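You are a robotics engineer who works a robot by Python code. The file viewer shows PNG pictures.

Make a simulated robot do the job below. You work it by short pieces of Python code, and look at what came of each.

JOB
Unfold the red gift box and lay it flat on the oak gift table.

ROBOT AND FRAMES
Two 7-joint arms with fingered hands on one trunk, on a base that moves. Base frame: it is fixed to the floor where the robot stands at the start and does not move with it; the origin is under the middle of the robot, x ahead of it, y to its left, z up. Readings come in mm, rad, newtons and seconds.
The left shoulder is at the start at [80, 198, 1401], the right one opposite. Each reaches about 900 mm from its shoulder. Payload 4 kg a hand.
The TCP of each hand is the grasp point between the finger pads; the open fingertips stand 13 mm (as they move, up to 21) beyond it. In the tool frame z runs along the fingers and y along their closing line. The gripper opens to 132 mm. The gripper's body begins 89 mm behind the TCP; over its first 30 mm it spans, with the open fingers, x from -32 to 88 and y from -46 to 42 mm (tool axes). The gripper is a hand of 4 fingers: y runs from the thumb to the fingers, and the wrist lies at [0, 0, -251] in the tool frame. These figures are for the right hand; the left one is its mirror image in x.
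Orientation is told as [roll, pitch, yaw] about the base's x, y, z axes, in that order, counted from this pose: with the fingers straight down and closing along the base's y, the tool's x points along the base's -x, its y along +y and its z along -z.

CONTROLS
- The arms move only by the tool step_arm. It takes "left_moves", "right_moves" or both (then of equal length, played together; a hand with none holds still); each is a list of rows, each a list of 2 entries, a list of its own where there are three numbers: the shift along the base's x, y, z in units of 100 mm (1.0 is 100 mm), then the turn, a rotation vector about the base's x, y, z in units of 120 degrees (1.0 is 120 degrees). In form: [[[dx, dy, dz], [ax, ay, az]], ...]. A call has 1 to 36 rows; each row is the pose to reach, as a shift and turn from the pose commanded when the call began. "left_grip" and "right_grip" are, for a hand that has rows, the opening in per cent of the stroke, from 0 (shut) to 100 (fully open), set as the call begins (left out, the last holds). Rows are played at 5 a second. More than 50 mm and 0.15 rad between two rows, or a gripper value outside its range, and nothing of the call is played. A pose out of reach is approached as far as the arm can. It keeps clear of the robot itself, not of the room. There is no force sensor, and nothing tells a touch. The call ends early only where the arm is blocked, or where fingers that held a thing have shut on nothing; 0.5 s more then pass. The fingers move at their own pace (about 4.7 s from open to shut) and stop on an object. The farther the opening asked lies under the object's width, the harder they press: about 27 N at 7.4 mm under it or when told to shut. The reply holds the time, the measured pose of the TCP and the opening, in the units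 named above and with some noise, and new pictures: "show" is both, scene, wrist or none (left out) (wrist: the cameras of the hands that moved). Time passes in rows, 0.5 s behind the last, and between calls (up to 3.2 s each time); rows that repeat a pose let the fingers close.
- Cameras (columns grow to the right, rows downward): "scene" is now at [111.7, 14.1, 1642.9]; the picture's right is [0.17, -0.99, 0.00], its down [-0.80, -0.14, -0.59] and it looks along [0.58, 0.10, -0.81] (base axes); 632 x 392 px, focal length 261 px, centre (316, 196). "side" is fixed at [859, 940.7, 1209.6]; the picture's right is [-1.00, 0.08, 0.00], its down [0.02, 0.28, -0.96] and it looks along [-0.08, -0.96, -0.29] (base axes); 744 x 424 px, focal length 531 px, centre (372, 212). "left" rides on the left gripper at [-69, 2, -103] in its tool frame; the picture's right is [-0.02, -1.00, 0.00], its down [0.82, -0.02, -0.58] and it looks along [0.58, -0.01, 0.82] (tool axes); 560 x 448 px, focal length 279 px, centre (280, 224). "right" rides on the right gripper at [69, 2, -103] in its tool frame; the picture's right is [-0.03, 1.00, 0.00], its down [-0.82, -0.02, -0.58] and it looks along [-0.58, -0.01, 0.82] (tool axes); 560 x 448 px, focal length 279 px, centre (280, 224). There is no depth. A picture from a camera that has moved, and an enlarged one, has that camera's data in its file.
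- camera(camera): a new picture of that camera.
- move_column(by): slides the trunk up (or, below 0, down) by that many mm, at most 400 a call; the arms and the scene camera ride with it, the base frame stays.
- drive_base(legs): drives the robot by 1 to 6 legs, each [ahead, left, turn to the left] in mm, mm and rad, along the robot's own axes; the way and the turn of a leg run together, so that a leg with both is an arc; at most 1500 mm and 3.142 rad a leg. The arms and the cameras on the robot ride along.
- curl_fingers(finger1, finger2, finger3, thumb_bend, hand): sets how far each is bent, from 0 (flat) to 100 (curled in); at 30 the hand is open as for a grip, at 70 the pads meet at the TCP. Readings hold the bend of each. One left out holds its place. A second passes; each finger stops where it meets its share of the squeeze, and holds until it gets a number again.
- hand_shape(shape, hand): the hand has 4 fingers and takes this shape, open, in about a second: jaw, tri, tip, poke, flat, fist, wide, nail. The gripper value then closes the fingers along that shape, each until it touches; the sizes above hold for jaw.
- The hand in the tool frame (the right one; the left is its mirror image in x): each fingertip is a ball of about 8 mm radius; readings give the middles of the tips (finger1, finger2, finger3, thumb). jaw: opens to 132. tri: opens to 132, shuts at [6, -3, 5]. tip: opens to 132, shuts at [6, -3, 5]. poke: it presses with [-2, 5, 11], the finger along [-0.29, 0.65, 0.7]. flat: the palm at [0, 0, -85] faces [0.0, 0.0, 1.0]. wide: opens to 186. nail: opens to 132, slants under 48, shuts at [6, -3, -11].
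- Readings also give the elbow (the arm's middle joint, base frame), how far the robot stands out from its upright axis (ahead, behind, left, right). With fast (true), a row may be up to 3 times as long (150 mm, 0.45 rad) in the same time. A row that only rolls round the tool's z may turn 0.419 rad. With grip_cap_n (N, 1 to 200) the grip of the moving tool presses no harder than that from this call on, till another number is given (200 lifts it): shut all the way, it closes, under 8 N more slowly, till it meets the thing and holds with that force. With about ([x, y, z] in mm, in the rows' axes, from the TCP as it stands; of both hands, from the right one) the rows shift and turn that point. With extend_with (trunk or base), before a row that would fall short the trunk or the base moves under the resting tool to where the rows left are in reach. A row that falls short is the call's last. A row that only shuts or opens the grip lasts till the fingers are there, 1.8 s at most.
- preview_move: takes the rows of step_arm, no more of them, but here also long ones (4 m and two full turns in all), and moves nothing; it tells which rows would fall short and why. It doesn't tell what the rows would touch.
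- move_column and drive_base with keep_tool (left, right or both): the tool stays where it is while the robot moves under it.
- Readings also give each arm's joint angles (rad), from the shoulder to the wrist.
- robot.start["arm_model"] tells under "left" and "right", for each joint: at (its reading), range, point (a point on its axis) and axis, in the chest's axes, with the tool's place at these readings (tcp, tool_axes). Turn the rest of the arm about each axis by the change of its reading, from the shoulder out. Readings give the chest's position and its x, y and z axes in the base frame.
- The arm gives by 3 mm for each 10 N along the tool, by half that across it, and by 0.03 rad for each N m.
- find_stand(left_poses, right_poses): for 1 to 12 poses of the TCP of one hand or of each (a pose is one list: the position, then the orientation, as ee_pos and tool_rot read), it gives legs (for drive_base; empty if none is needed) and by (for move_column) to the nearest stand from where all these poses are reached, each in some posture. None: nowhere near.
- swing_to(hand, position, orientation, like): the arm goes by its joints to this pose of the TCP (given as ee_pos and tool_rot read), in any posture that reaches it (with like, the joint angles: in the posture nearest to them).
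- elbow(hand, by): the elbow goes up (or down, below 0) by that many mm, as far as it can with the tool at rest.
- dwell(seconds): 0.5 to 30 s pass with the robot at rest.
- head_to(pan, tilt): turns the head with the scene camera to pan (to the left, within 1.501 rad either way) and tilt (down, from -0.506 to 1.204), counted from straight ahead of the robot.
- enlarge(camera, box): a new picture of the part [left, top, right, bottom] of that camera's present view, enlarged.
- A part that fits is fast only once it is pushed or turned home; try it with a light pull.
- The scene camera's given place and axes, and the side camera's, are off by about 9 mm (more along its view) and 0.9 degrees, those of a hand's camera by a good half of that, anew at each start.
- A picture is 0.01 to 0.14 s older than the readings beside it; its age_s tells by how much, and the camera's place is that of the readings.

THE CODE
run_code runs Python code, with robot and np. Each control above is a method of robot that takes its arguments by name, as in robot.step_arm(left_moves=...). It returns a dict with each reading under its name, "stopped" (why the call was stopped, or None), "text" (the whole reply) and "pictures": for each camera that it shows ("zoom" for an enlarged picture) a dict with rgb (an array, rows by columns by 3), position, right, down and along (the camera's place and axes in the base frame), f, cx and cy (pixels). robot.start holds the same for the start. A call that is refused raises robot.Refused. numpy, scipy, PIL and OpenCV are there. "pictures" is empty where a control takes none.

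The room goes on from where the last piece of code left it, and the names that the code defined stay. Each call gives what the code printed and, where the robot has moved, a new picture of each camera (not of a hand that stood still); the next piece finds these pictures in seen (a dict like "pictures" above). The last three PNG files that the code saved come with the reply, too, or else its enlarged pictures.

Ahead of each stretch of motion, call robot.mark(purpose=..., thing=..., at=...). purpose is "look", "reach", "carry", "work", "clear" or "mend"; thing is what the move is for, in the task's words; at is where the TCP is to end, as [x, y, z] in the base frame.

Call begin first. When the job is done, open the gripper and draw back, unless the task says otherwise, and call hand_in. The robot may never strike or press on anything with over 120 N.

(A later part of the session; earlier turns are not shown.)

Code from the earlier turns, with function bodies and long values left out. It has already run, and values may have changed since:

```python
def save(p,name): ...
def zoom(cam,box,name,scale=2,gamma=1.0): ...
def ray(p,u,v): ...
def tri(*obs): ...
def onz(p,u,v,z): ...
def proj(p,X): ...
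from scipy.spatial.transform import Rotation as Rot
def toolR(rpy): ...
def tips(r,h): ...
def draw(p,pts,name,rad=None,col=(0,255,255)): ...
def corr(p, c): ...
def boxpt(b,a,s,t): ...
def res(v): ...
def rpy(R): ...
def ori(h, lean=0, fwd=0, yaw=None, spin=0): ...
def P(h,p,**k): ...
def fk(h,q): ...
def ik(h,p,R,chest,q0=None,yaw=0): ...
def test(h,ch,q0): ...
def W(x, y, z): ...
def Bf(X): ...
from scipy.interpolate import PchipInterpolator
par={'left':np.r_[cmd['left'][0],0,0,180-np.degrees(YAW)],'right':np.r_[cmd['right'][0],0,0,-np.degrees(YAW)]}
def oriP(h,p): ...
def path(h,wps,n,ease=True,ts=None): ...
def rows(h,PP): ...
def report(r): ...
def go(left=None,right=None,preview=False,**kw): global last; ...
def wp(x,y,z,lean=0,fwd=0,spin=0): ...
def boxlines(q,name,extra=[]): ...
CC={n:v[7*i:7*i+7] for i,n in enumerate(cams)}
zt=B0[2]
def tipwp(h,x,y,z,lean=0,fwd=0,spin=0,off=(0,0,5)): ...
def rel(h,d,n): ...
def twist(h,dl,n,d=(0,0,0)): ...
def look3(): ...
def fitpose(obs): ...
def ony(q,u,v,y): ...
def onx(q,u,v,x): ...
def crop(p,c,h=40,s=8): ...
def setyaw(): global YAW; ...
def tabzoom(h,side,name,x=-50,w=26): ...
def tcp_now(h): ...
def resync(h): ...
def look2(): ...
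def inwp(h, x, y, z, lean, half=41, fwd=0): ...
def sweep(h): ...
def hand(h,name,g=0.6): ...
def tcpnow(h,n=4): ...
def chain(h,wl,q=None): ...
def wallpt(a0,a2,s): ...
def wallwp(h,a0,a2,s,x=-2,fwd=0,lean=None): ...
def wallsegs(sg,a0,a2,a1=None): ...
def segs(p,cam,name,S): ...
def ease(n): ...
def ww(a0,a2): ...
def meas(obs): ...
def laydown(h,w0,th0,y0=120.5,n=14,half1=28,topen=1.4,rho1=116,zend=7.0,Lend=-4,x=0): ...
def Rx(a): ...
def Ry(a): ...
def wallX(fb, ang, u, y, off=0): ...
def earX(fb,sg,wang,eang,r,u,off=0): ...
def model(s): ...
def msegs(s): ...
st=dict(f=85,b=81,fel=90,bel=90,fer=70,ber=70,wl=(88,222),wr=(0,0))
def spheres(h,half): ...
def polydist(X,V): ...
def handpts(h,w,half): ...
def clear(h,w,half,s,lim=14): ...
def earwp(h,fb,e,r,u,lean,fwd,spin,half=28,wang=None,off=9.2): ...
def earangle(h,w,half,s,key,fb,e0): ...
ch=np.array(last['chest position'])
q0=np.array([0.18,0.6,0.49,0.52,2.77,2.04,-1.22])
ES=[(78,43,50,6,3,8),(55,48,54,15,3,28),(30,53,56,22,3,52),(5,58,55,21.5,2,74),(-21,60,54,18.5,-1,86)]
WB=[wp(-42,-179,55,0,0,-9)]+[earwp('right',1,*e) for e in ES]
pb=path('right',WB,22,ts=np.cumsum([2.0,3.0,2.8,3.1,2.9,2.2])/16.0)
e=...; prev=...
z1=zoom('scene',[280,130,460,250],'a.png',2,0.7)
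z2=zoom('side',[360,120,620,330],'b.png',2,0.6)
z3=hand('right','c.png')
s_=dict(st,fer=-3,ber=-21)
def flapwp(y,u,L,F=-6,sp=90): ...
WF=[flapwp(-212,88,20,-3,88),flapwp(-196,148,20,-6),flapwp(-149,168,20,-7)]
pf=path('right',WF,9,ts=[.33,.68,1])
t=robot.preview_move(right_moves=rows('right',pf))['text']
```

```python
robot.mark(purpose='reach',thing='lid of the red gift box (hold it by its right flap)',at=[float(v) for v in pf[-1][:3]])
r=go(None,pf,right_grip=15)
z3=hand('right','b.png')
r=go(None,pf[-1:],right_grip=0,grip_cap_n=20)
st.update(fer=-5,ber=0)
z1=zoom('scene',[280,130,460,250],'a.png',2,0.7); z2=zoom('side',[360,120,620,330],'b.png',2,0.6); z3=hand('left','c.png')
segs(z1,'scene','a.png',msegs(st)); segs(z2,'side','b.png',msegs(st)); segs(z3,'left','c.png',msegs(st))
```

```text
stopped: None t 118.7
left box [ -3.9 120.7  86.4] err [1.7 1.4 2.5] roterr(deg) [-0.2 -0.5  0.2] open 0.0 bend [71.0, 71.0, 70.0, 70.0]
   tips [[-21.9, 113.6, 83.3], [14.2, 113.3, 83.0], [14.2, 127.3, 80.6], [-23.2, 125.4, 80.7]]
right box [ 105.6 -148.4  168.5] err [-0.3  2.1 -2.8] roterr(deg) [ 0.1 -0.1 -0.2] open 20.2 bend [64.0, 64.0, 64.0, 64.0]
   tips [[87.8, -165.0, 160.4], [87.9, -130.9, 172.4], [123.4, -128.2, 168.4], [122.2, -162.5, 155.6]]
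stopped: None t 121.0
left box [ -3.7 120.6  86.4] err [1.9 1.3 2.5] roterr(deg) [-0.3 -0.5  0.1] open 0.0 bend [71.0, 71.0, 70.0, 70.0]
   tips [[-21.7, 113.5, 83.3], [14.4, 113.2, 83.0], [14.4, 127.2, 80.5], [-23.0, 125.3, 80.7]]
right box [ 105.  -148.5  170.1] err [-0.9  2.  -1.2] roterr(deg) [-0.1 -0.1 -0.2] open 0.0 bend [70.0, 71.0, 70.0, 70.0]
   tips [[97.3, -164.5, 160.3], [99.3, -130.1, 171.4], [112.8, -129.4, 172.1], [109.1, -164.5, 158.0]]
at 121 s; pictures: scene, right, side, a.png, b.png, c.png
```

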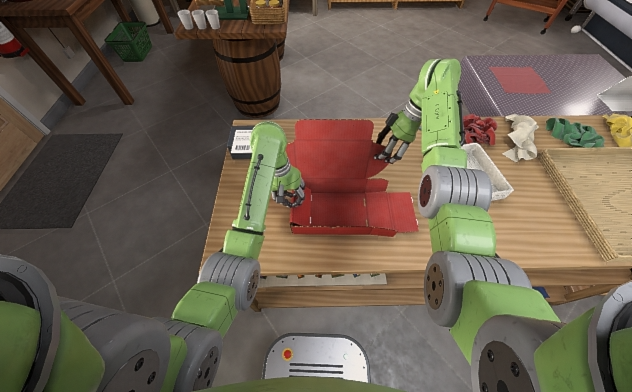

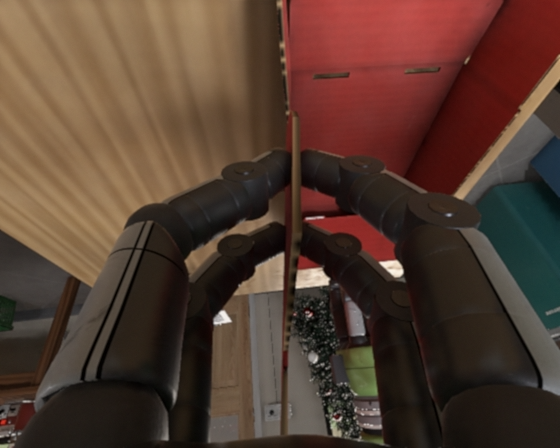

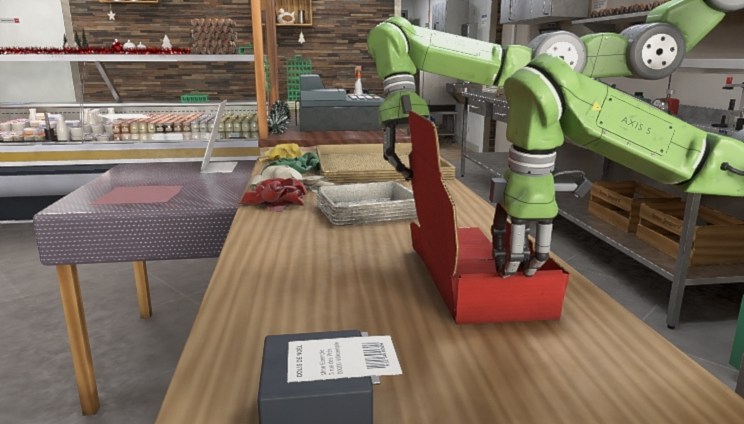

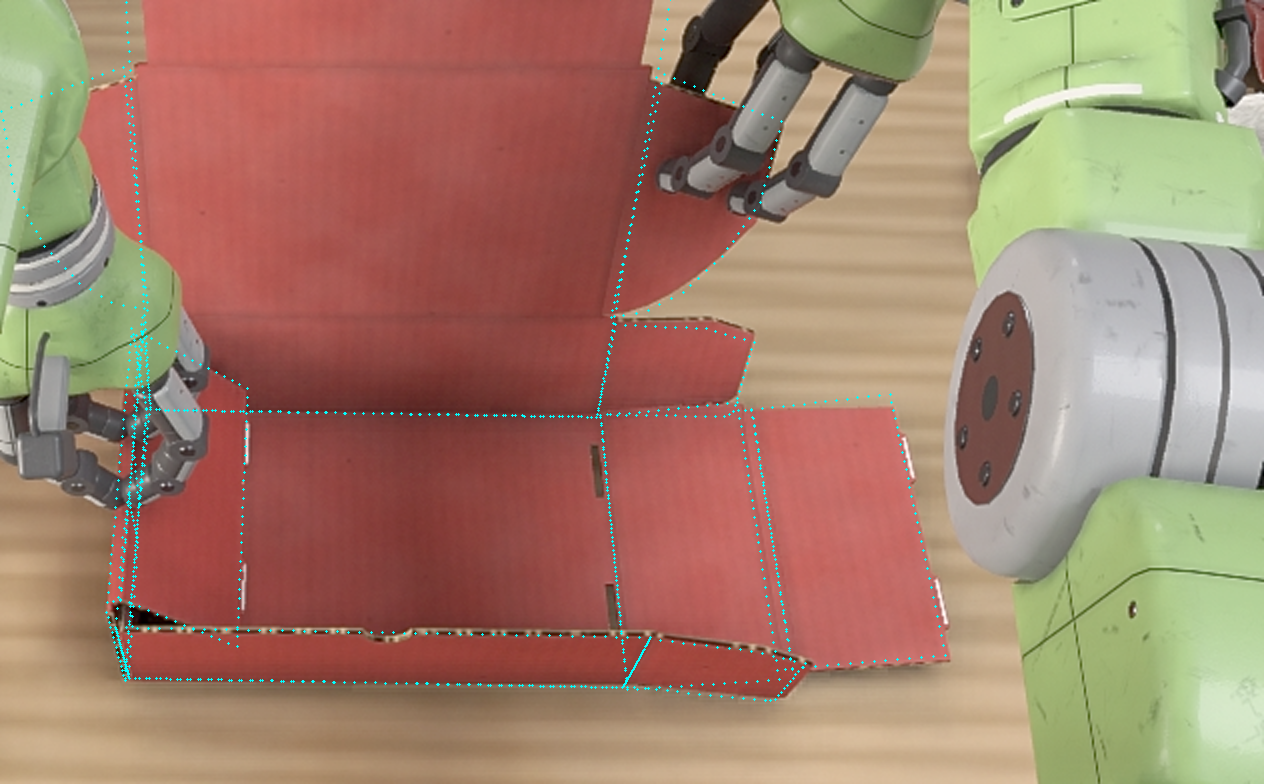

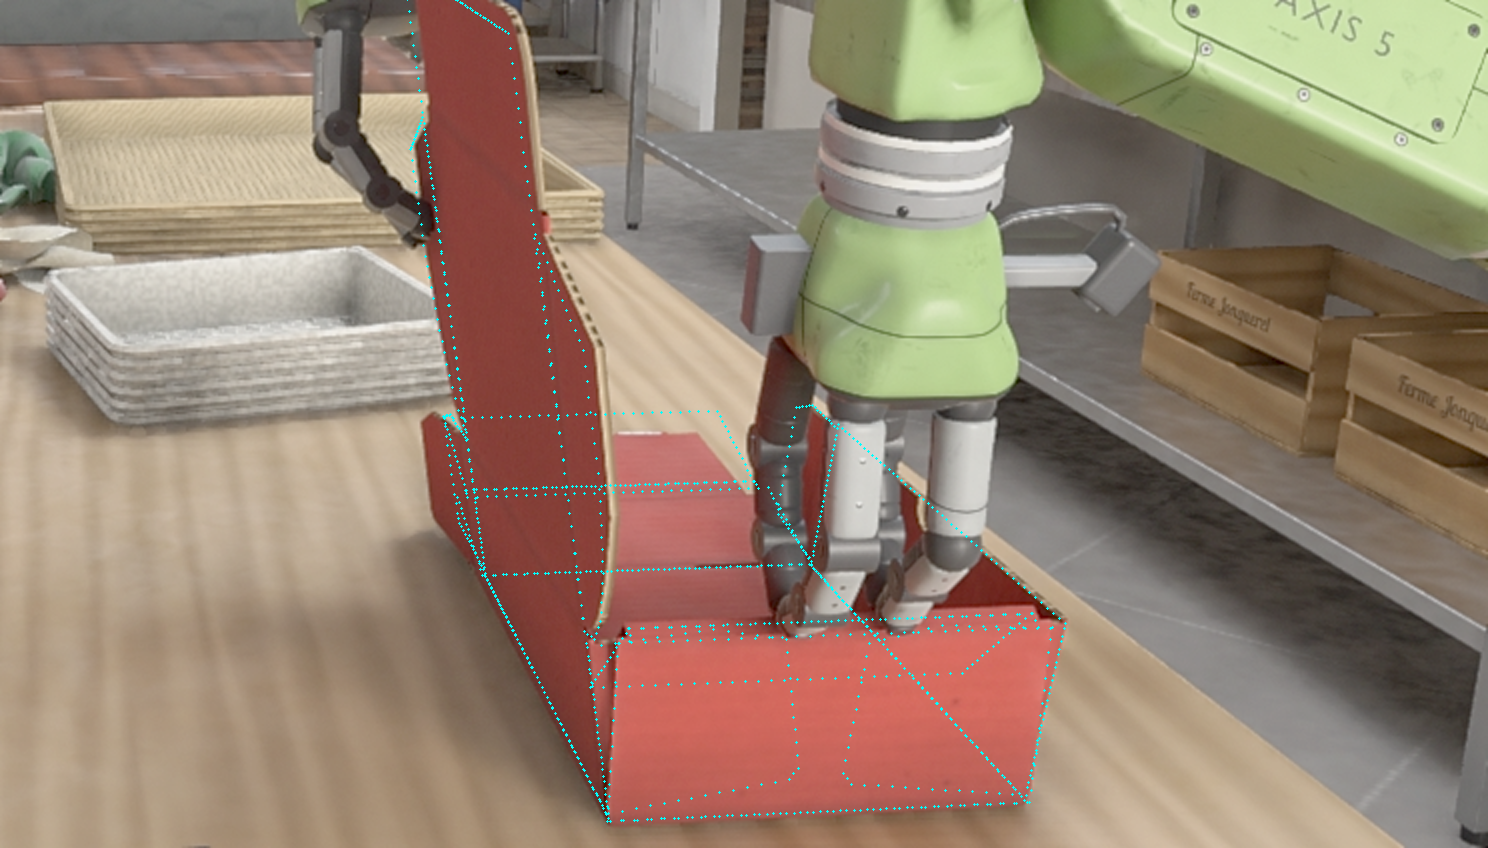

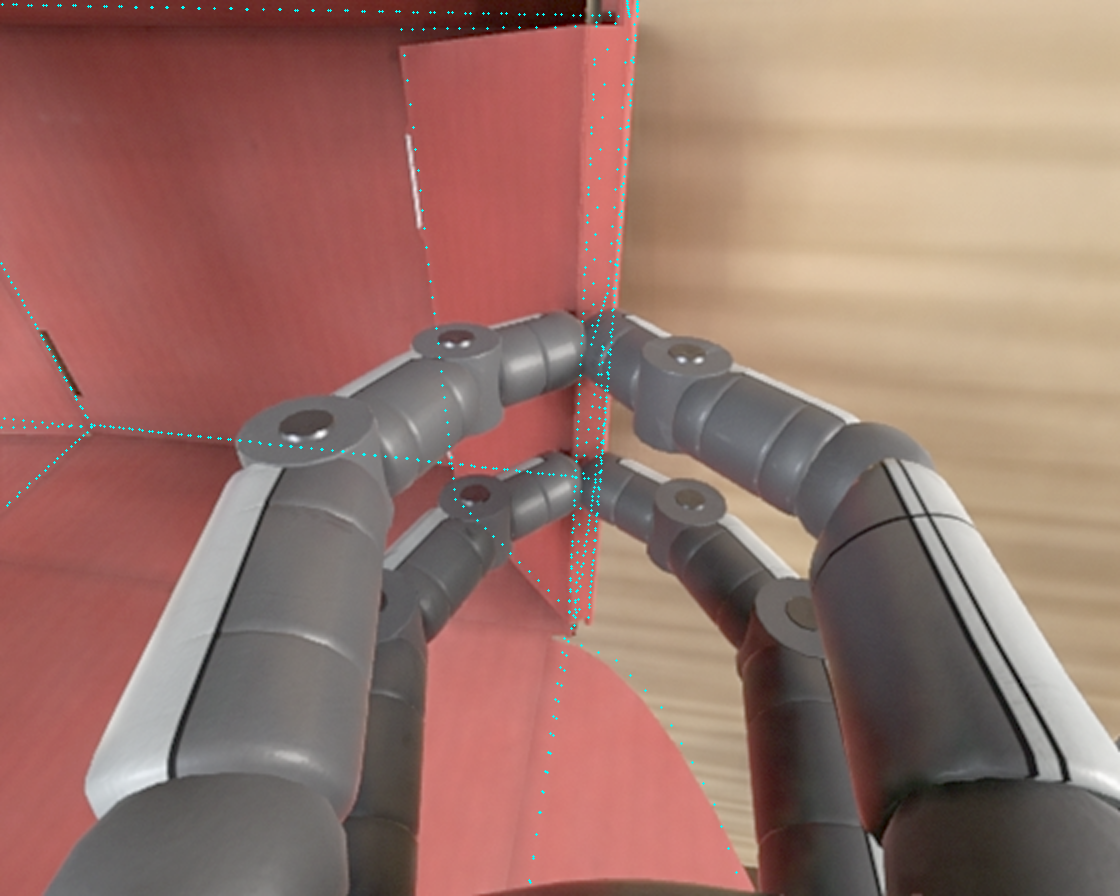

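```python
st.update(ber=-7,wr=(10.5,5))
WL=[wp(-4,116,108,0),wp(-3,92,116,-22),inwp('left',-2,33,58,-41,half=54)]
pl=path('left',WL,13,ts=[.25,.62,1])
for i,w in enumerate(pl): print(Bf(w[:3]),w[3:],clear('left',w,min(54,8+2.8*(i+1)),st,20))
ext=np.r_[pl,[inwp('left',-2,40,30,-42,half=54),inwp('left',-2,60,17,-43,half=54)]]
t=robot.preview_move(left_moves=rows('left',ext))['text']; print(t)
if t.startswith('every'):
    robot.mark(purpose='reach',thing='left inner side panel of the red gift box',at=[float(v) for v in ext[-1][:3]])
    r=go(pl,None,left_grip=70,grip_cap_n=200)
    z1=zoom('scene',[260,130,440,250],'a.png',2,0.7); z2=zoom('side',[400,170,620,330],'b.png',2,0.6); z3=hand('left','c.png')
    segs(z1,'scene','a.png',msegs(st)); segs(z2,'side','b.png',msegs(st)); segs(z3,'left','c.png',msegs(st))
```

```text
[ -5.3 119.1  90. ] [ 6.9  0.  -0.1] fel:outF 8, bel:outR 8, ol:outR 3, sl:outR 3, il:outR 4
[ -4.8 118.5  97.2] [ 5.1  0.  -0.1] fel:outF 15, bel:outR 15, ol:outR 11, sl:outR 11, il:outR 11
[ -4.3 117.3 104.1] [ 2.6  0.  -0. ] ol:outR 18, sl:outR 18, il:outR 18
[ -3.9 115.6 108.6] [-0.7  0.   0. ] 
[ -3.6 111.3 111.6] [-5.5  0.   0. ] 
[ -3.4 104.5 114.1] [-11.5   0.    0. ] 
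[ -3.2  96.9 115.6] [-17.8   0.    0. ] 
[ -2.9  90.6 115.9] [-23.3   0.    0. ] 
[ -2.7  85.3 114. ] [-28.   0.   0.] 
[ -2.5  80.5 110.3] [-32.3   0.    0. ] 
[ -2.3  76.4 105.8] [-35.8   0.    0. ] 
[ -2.1  73.1 101.2] [-38.8   0.    0. ] 
[-2.  70.5 97.2] [-41.   0.   0.] 
every row is in reach
left fingertips at the last pose, as now bent (base frame): [[573.0, 206.0, 872.0], [609.0, 207.0, 872.0], [609.0, 217.0, 881.0], [572.0, 216.0, 880.0]]
stopped: None t 124.7
left box [-2.8 69.5 95.9] err [-0.8 -1.  -1.3] roterr(deg) [-0. -0.  0.] open 90.1 bend [42.0, 42.0, 42.0, 43.0]
   tips [[-20.1, 31.5, 56.3], [15.5, 33.2, 55.2], [15.4, 114.0, 127.0], [-21.6, 113.0, 128.7]]
right box [ 105.2 -150.3  169.6] err [-0.6  0.2 -1.7] roterr(deg) [ 0.2 -0.1 -0.3] open 0.0 bend [71.0, 71.0, 70.0, 70.0]
   tips [[97.6, -166.2, 159.7], [99.7, -131.9, 171.0], [113.1, -131.2, 171.6], [109.7, -165.5, 158.2]]
at 125 s; pictures: scene, left, side, a.png, b.png, c.png
```

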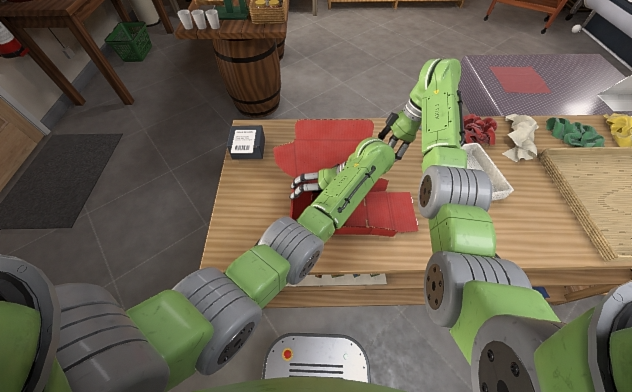

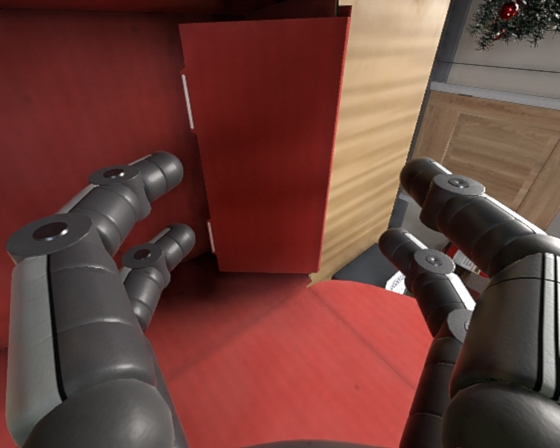

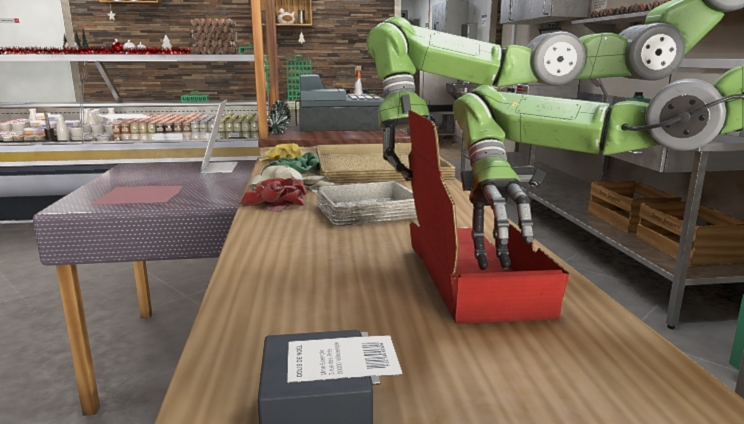

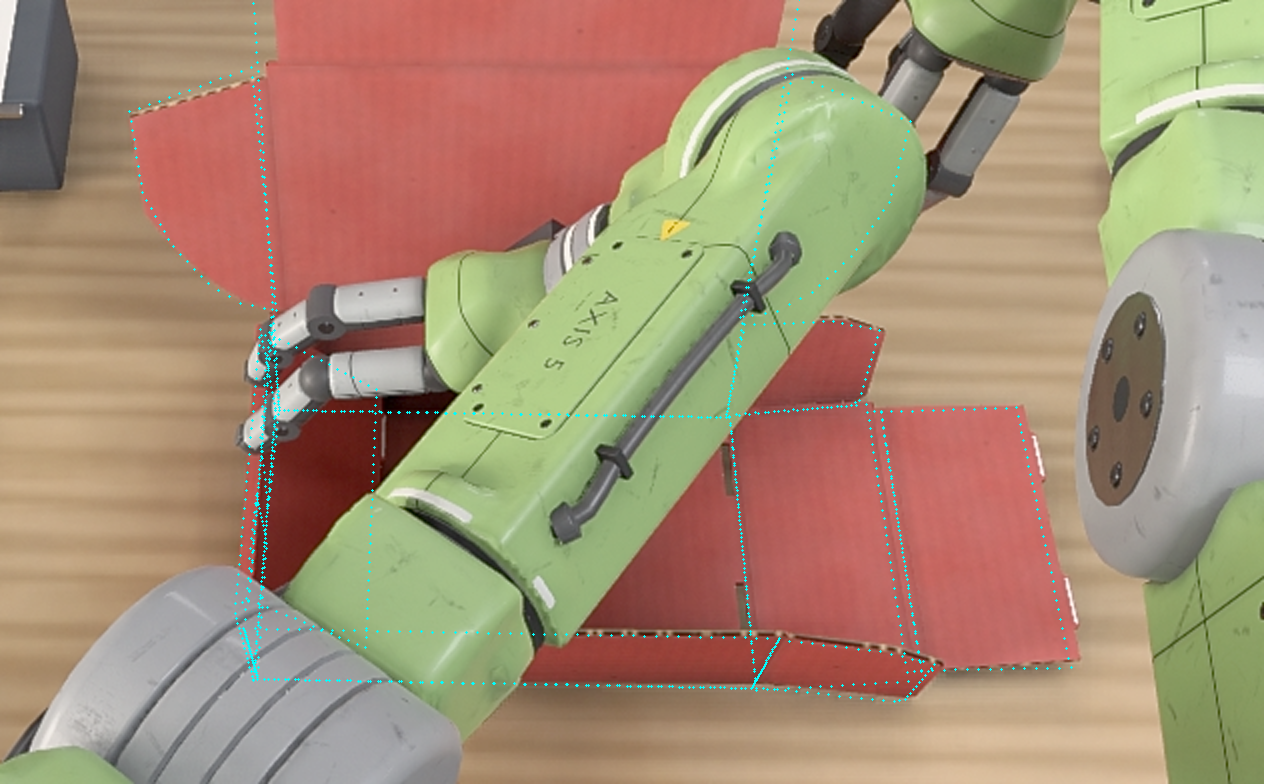

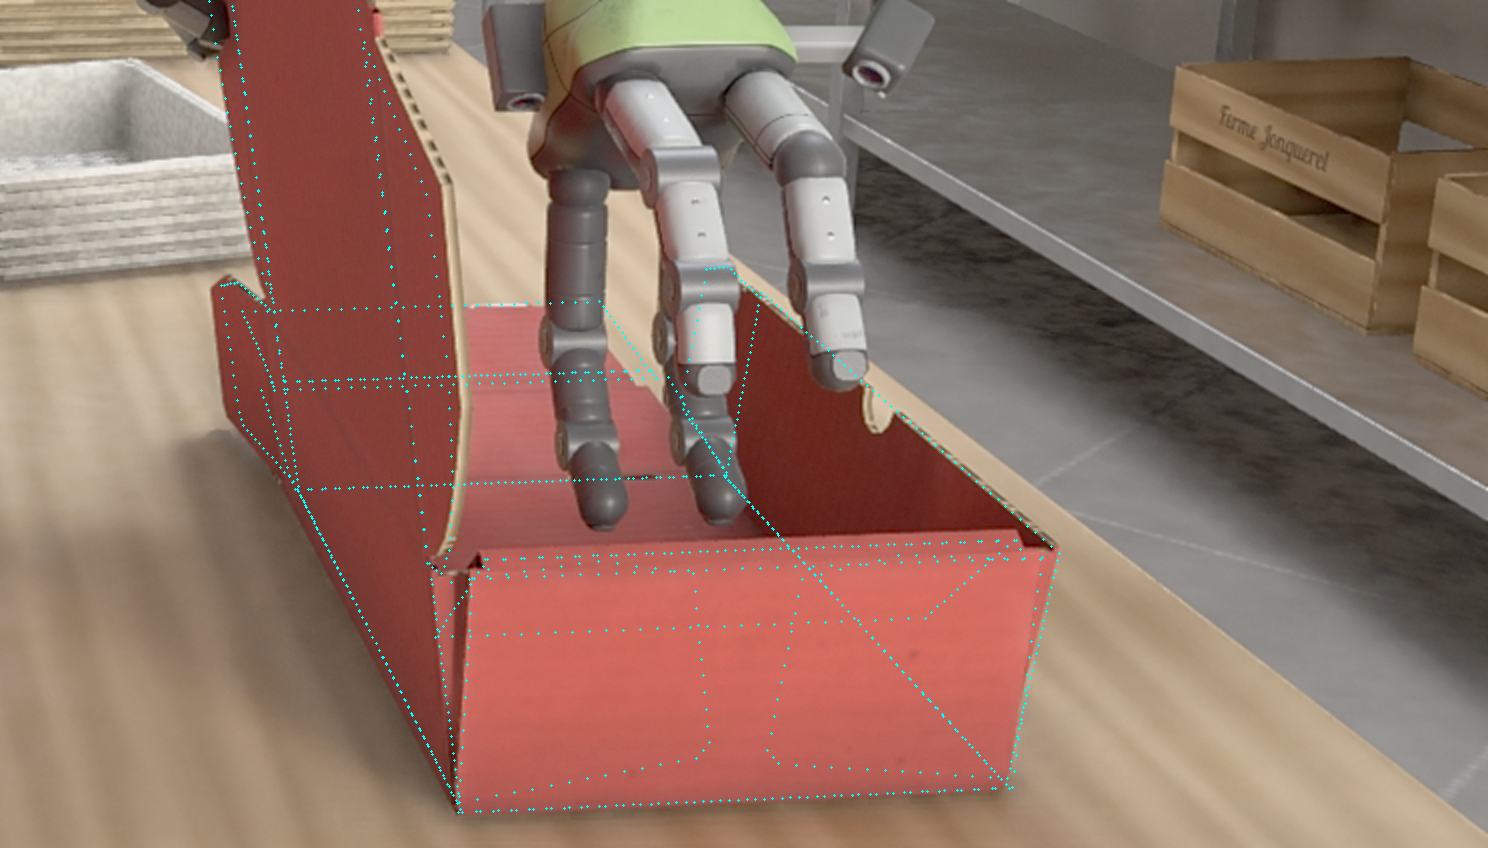

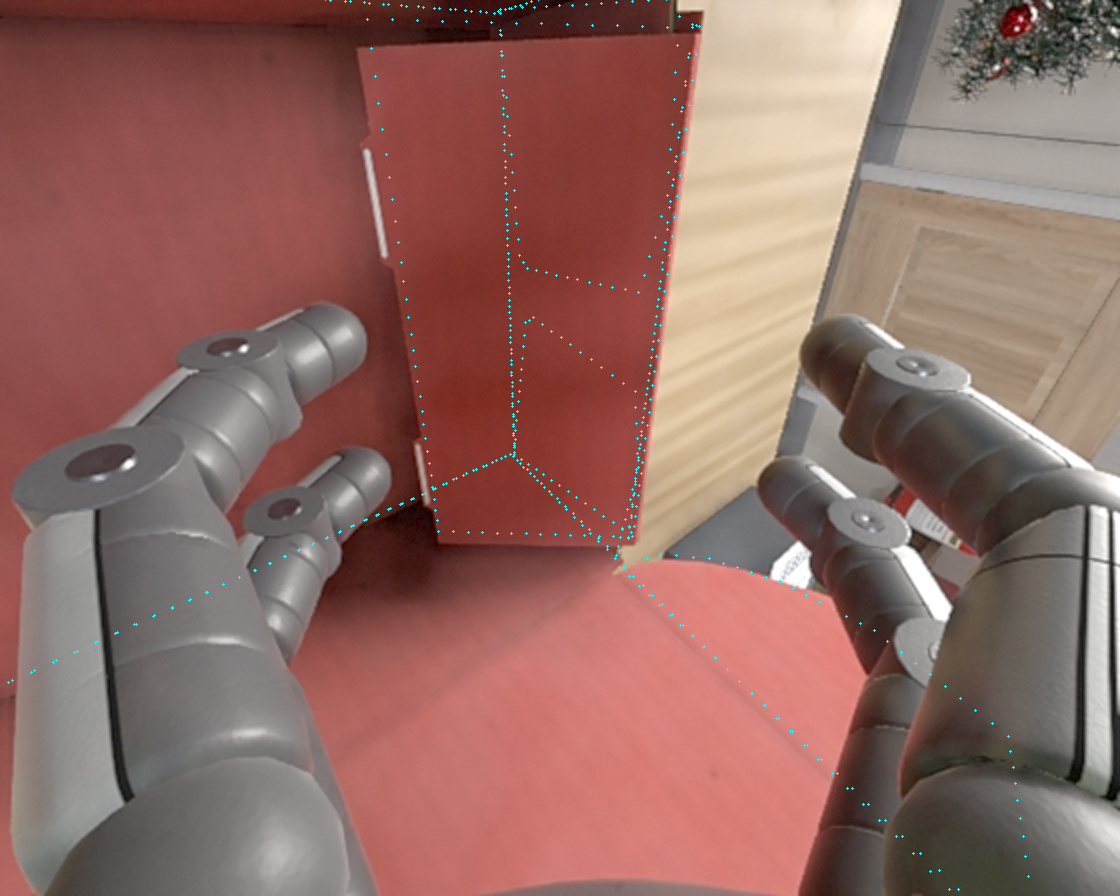

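```python
q=corr(z1,CC['scene']); q3=corr(z3,CC['left']); q2=corr(z2,CC['side'])
for o in[[(q,384,418),(q3,426,505)],[(q,384,457),(q3,418,441)],[(q2,1017,530),(q3,694,34)],[(q2,481,553),(q3,634,545)]]:
    X,e=tri(*o); print(Bf(X),e)
for z_ in(26,30,34): print(Bf(onz(q3,358,48,zt+z_)),Bf(onz(q3,439,545,zt+z_)))
zr=zoom('right',[270,190,400,294],'a.png',2,0.6); segs(zr,'right','a.png',msegs(st))
```

```text
[53.9 61.3 34.4] [1.2, 1.2]
[28.4 61.  35.7] [0.2, 0.2]
[-74.3 117.5  77.7] [1.2, 1.2]
[ 76.7 119.1  78. ] [0.4, 0.4]
[-69.4  65.2  26. ] [84.5 67.6 26. ]
[-69.3  63.4  30. ] [80.2 65.7 30. ]
[-69.3  61.5  34. ] [76.  63.8 34. ]
at 125 s; pictures: a.png
```

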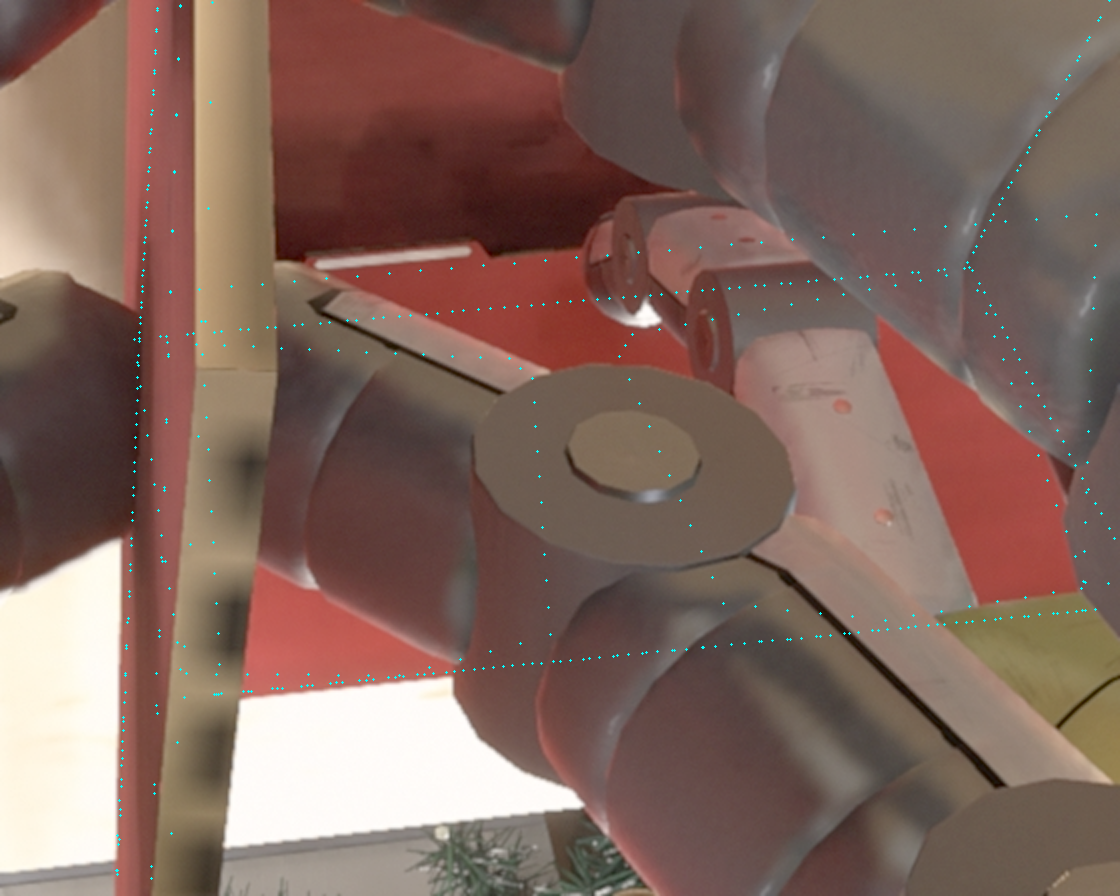

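```python
st['wl']=(88,217.5)
p1=path('left',[inwp('left',-1,42,27,-43,half=54),inwp('left',0,60,17.5,-45,half=54),inwp('left',0,71,20,-45,half=54)],6,ts=[.45,.78,1])
for w in p1: print(Bf(w[:3]),w[3:],clear('left',w,54,st,14))
n=13; p2=[]
f=PchipInterpolator([0,.15,.4,.7,1],[[71,20,-45],[70,38,-45],[69,64,-45],[73,88,-44],[77,101,-42]])
for i in range(n):
    y,z,L=f((i+1)/n); half=max(9.2,54-14*(0.2*(i+1)+0.2)) if i<n-1 else 10.5
    p2.append(inwp('left',0,y,z,L,half=half)); print(Bf(p2[-1][:3]),half)
p2=np.array(p2)
t=robot.preview_move(left_moves=rows('left',np.r_[p1,p2]))['text']; print(t)
if t.startswith('every'):
    r=go(p1,None); z3=hand('left','a.png')
    robot.mark(purpose='work',thing='left inner side panel of the red gift box (lift it open)',at=[float(v) for v in p2[-1][:3]])
    if not r['stopped']: r=go(p2,None,left_grip=0)
    z2=zoom('side',[400,170,620,330],'b.png',2,0.6); z3=hand('left','c.png')
```

```text
[-1.8 71.2 86.9] [-41.5   0.    0. ] 
[-1.4 74.3 74.8] [-42.2   0.    0. ] 
[-0.8 79.7 65.7] [-43.3   0.    0. ] il:inF 12
[-0.1 90.5 59.9] [-44.8   0.    0. ] floor:inF 8, ol:outF 14, sl:outF 14, il:inF 8, table:inF 10
[ 0.  99.6 59.6] [-45.   0.   0.] floor:inF 8, il:inF 4, table:inF 10
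[  0.  105.6  61.7] [-45.   0.   0.] floor:inF 10, il:inF -1, table:inF 12
[ -0.  101.1  67.3] 48.4
[-0.  98.7 74.2] 45.599999999999994
[-0.  96.3 80.7] 42.8
[-0.  93.9 86.9] 40.0
[ 0.  91.8 92.4] 37.2
[-0.  90.1 97.4] 34.4
[ -0.   89.3 102.1] 31.599999999999998
[ -0.   88.7 106.2] 28.8
[  0.   88.1 109.2] 26.0
[  0.   87.3 111.4] 23.199999999999996
[ -0.   86.4 113.1] 20.39999999999999
[  0.   85.5 114.2] 17.599999999999994
[  0.   81.5 111.7] 10.5
every row is in reach
left fingertips at the last pose, as now bent (base frame): [[576.0, 156.0, 894.0], [612.0, 157.0, 893.0], [611.0, 238.0, 965.0], [574.0, 237.0, 966.0]]
stopped: None t 126.3
left box [ -0.9 105.7  60.5] err [-0.9  0.  -1.2] roterr(deg) [-0.3  0.2 -0.2] open 90.2 bend [42.0, 42.0, 42.0, 43.0]
   tips [[-18.4, 70.4, 18.6], [17.2, 72.0, 17.5], [17.6, 148.0, 94.4], [-19.4, 147.1, 96.1]]
right box [ 105.  -150.   169.6] err [-0.8  0.5 -1.7] roterr(deg) [ 0.2 -0.1 -0.3] open 0.0 bend [71.0, 71.0, 70.0, 70.0]
   tips [[97.4, -165.9, 159.7], [99.5, -131.6, 171.0], [112.9, -130.9, 171.6], [109.5, -165.2, 158.2]]
stopped: None t 129.4
left box [  0.2  79.8 110.3] err [ 0.2 -1.7 -1.4] roterr(deg) [-0.1 -0.  -0.4] open 44.5 bend [43.0, 44.0, 67.0, 62.0]
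   tips [[-17.6, 44.3, 71.3], [18.3, 44.4, 72.2], [18.2, 94.1, 114.0], [-18.7, 98.7, 121.2]]
right box [ 105.2 -150.3  169.6] err [-0.6  0.2 -1.7] roterr(deg) [ 0.1 -0.1 -0.4] open 0.0 bend [71.0, 71.0, 70.0, 70.0]
   tips [[97.5, -166.2, 159.7], [99.7, -131.9, 170.9], [113.1, -131.3, 171.6], [109.6, -165.5, 158.2]]
at 130 s; pictures: scene, left, side, a.png, b.png, c.png
```

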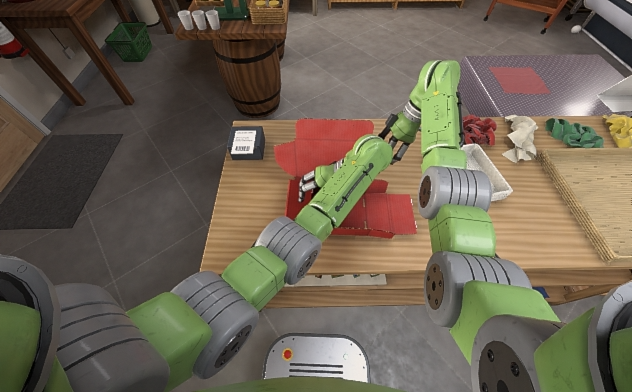

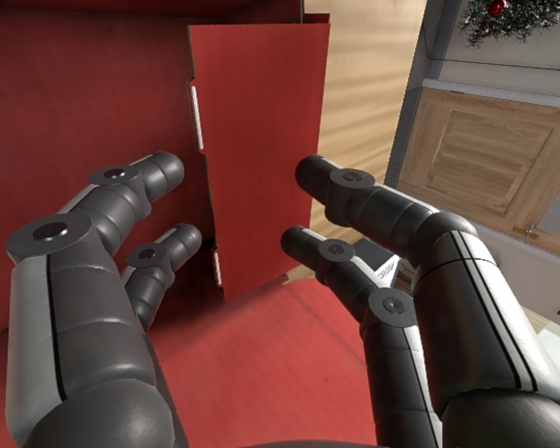

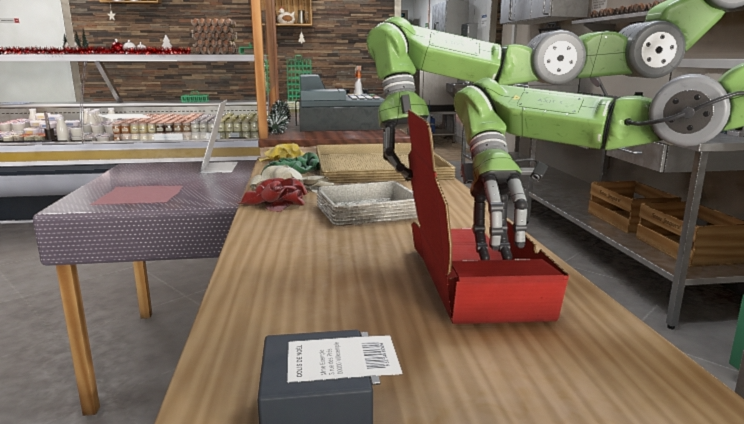

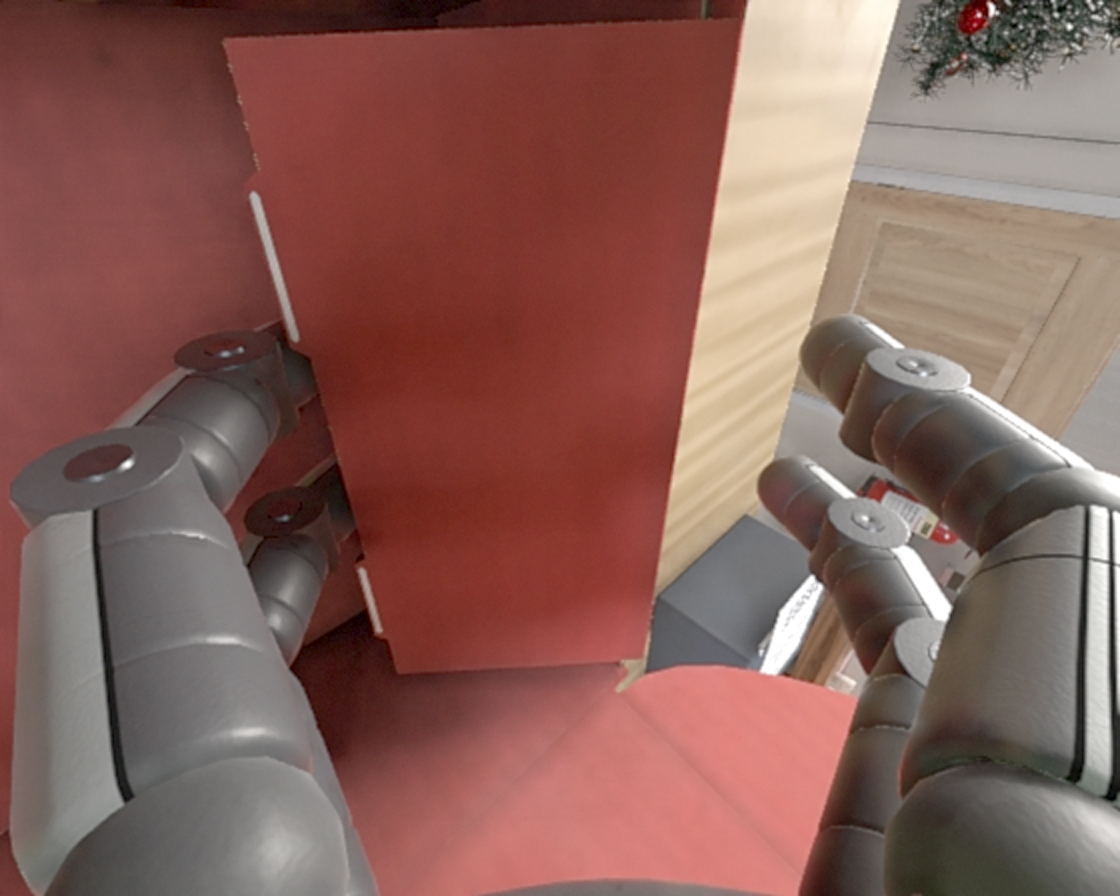

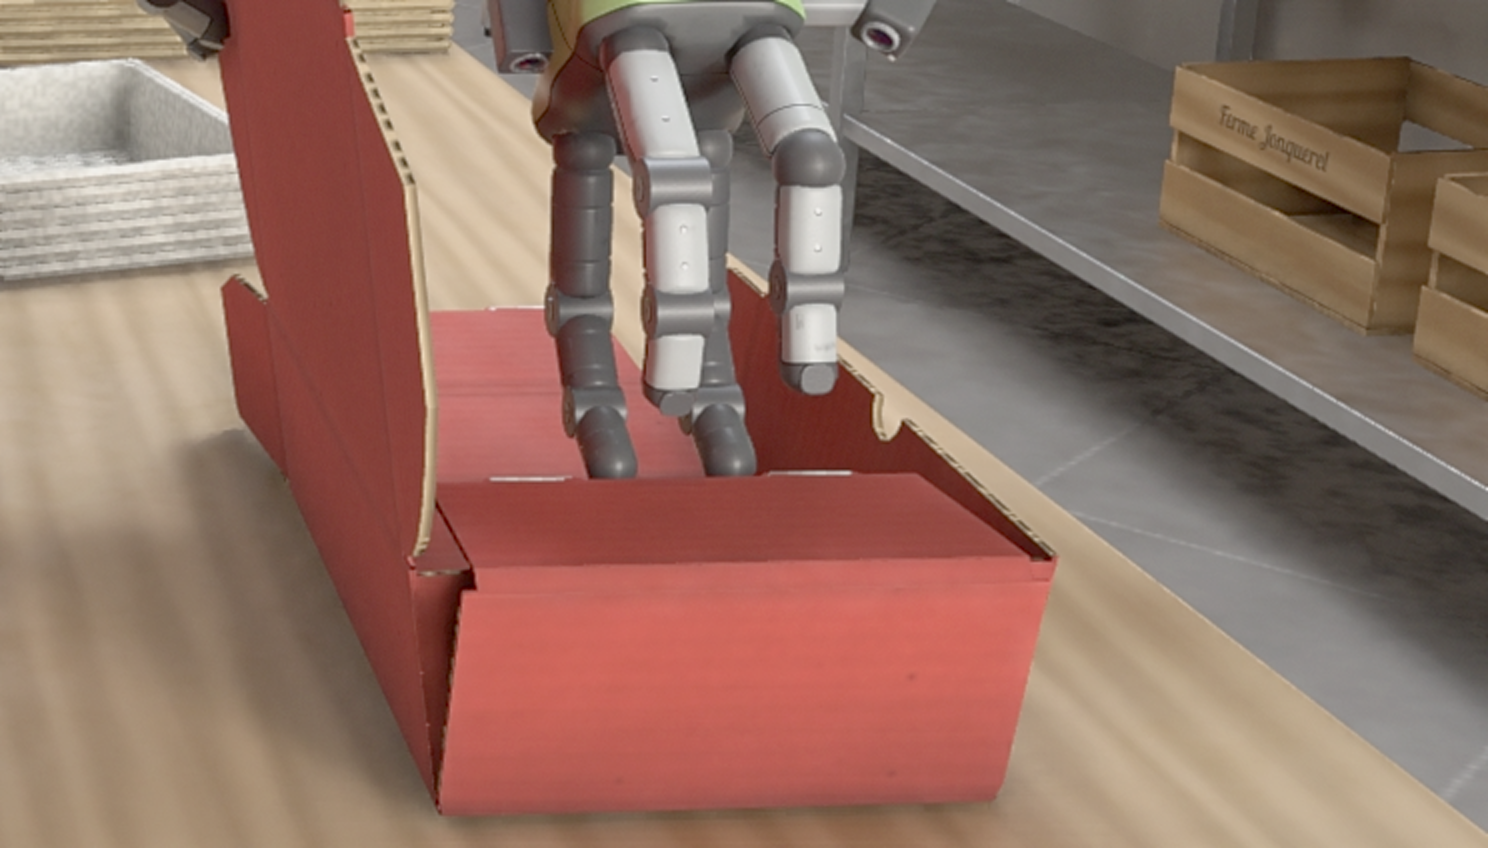

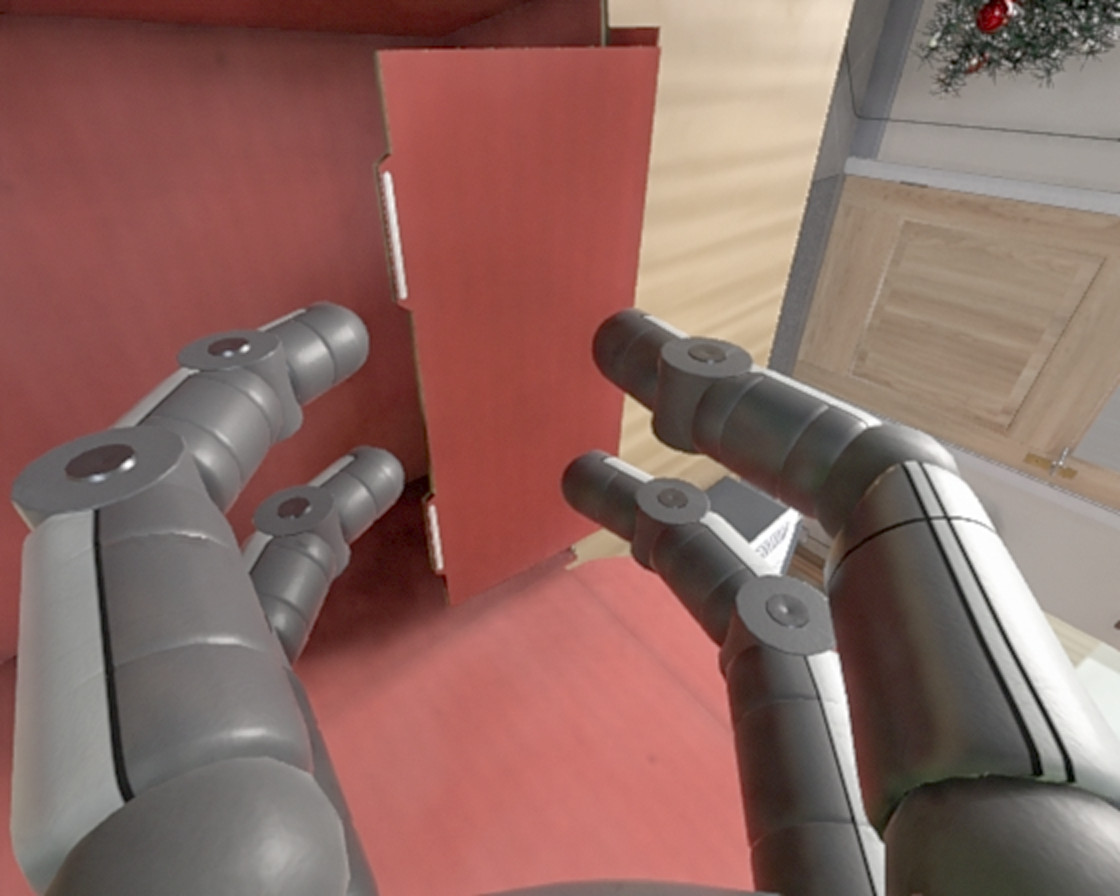

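```python
q3=corr(z3,CC['left']); q2=corr(z2,CC['side'])
for o in[[(q2,918,474),(q3,378,51)],[(q2,1043,557),(q3,659,46)],[(q2,490,479),(q3,438,570)],[(q2,851,472),(q3,387,172)]]:
    X,e=tri(*o); print(Bf(X),e)
z1=zoom('scene',[260,130,440,250],'a.png',2,0.7); segs(z1,'scene','a.png',msegs(st)); z3n=hand('left','c.png'); segs(z2,'side','b.png',msegs(st))
```

```text
[-67.9  65.9  74.8] [0.7, 0.7]
[-71.5 137.3  77.9] [2.3, 2.3]
[58.4 61.6 75.6] [0.7, 0.7]
[-48.8  63.8  75.4] [0.1, 0.1]
at 132 s; pictures: a.png, c.png, b.png
```

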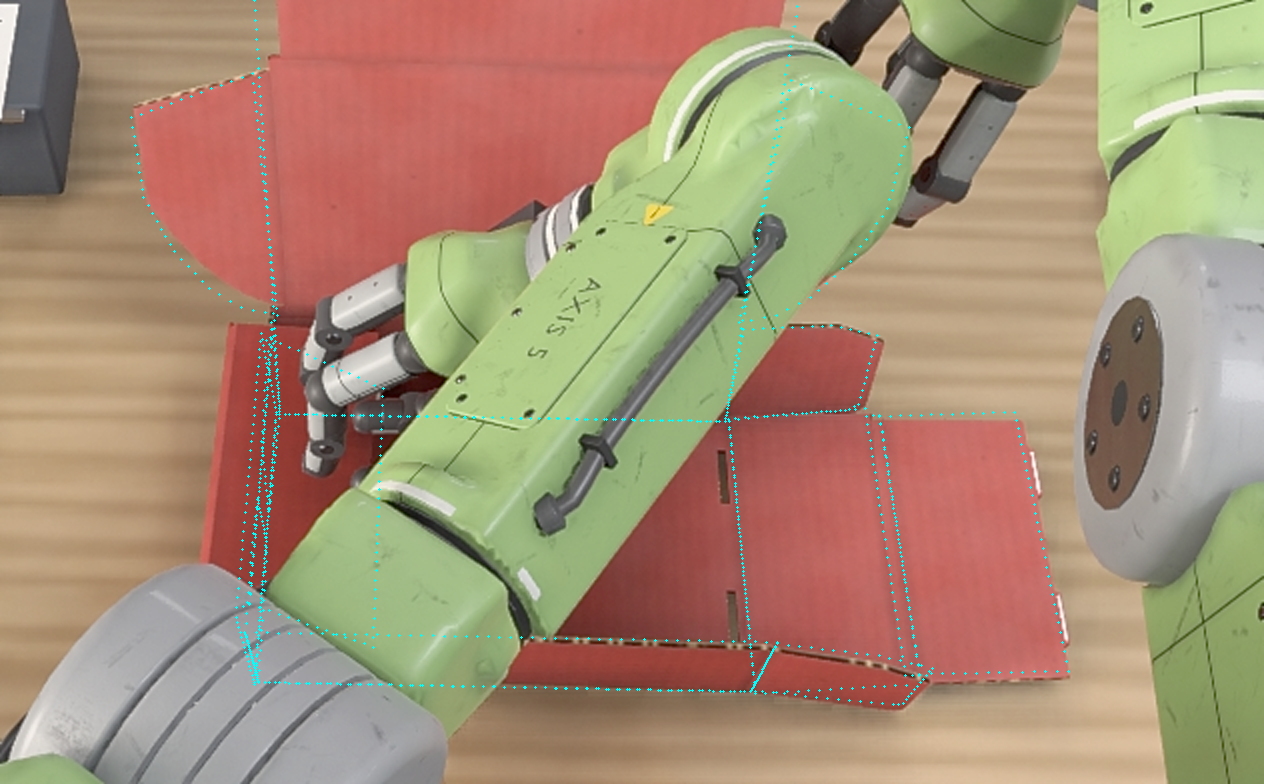

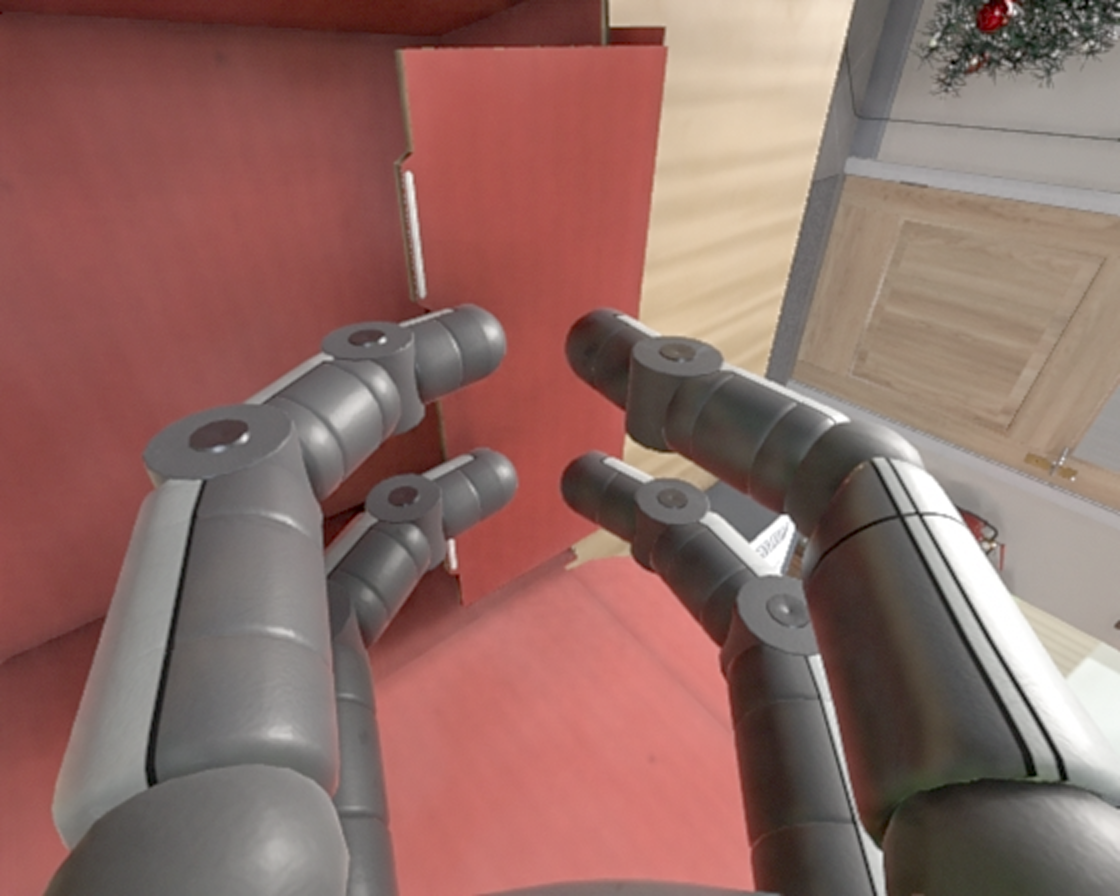

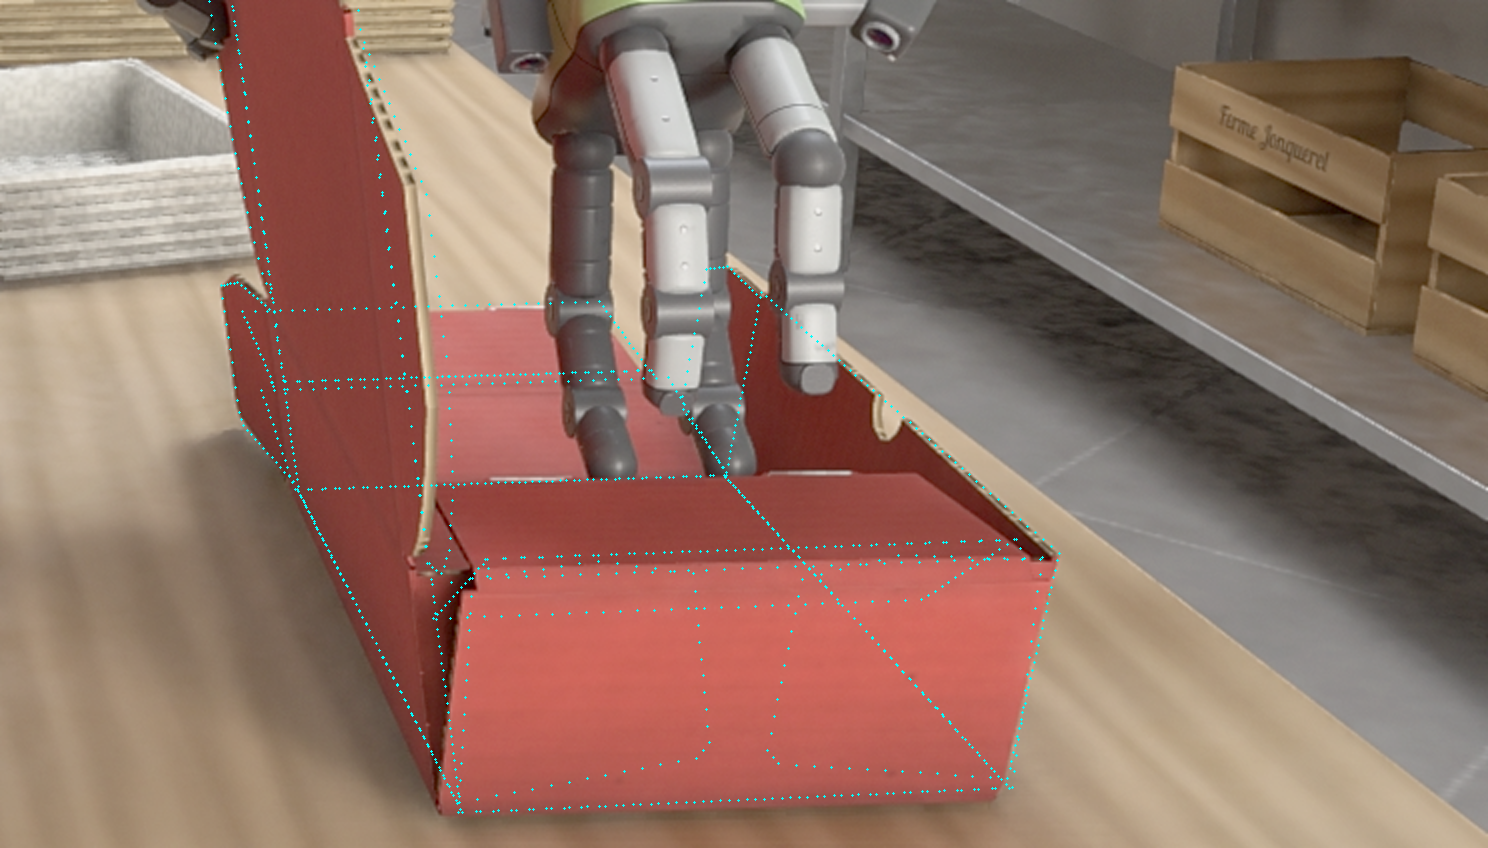

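```python
z1=zoom('scene',[260,130,440,250],'a.png',2,0.7); z2=zoom('side',[400,170,620,330],'b.png',2,0.6); z3=hand('left','c.png')
```

```text
at 132 s; pictures: a.png, b.png, c.png
```

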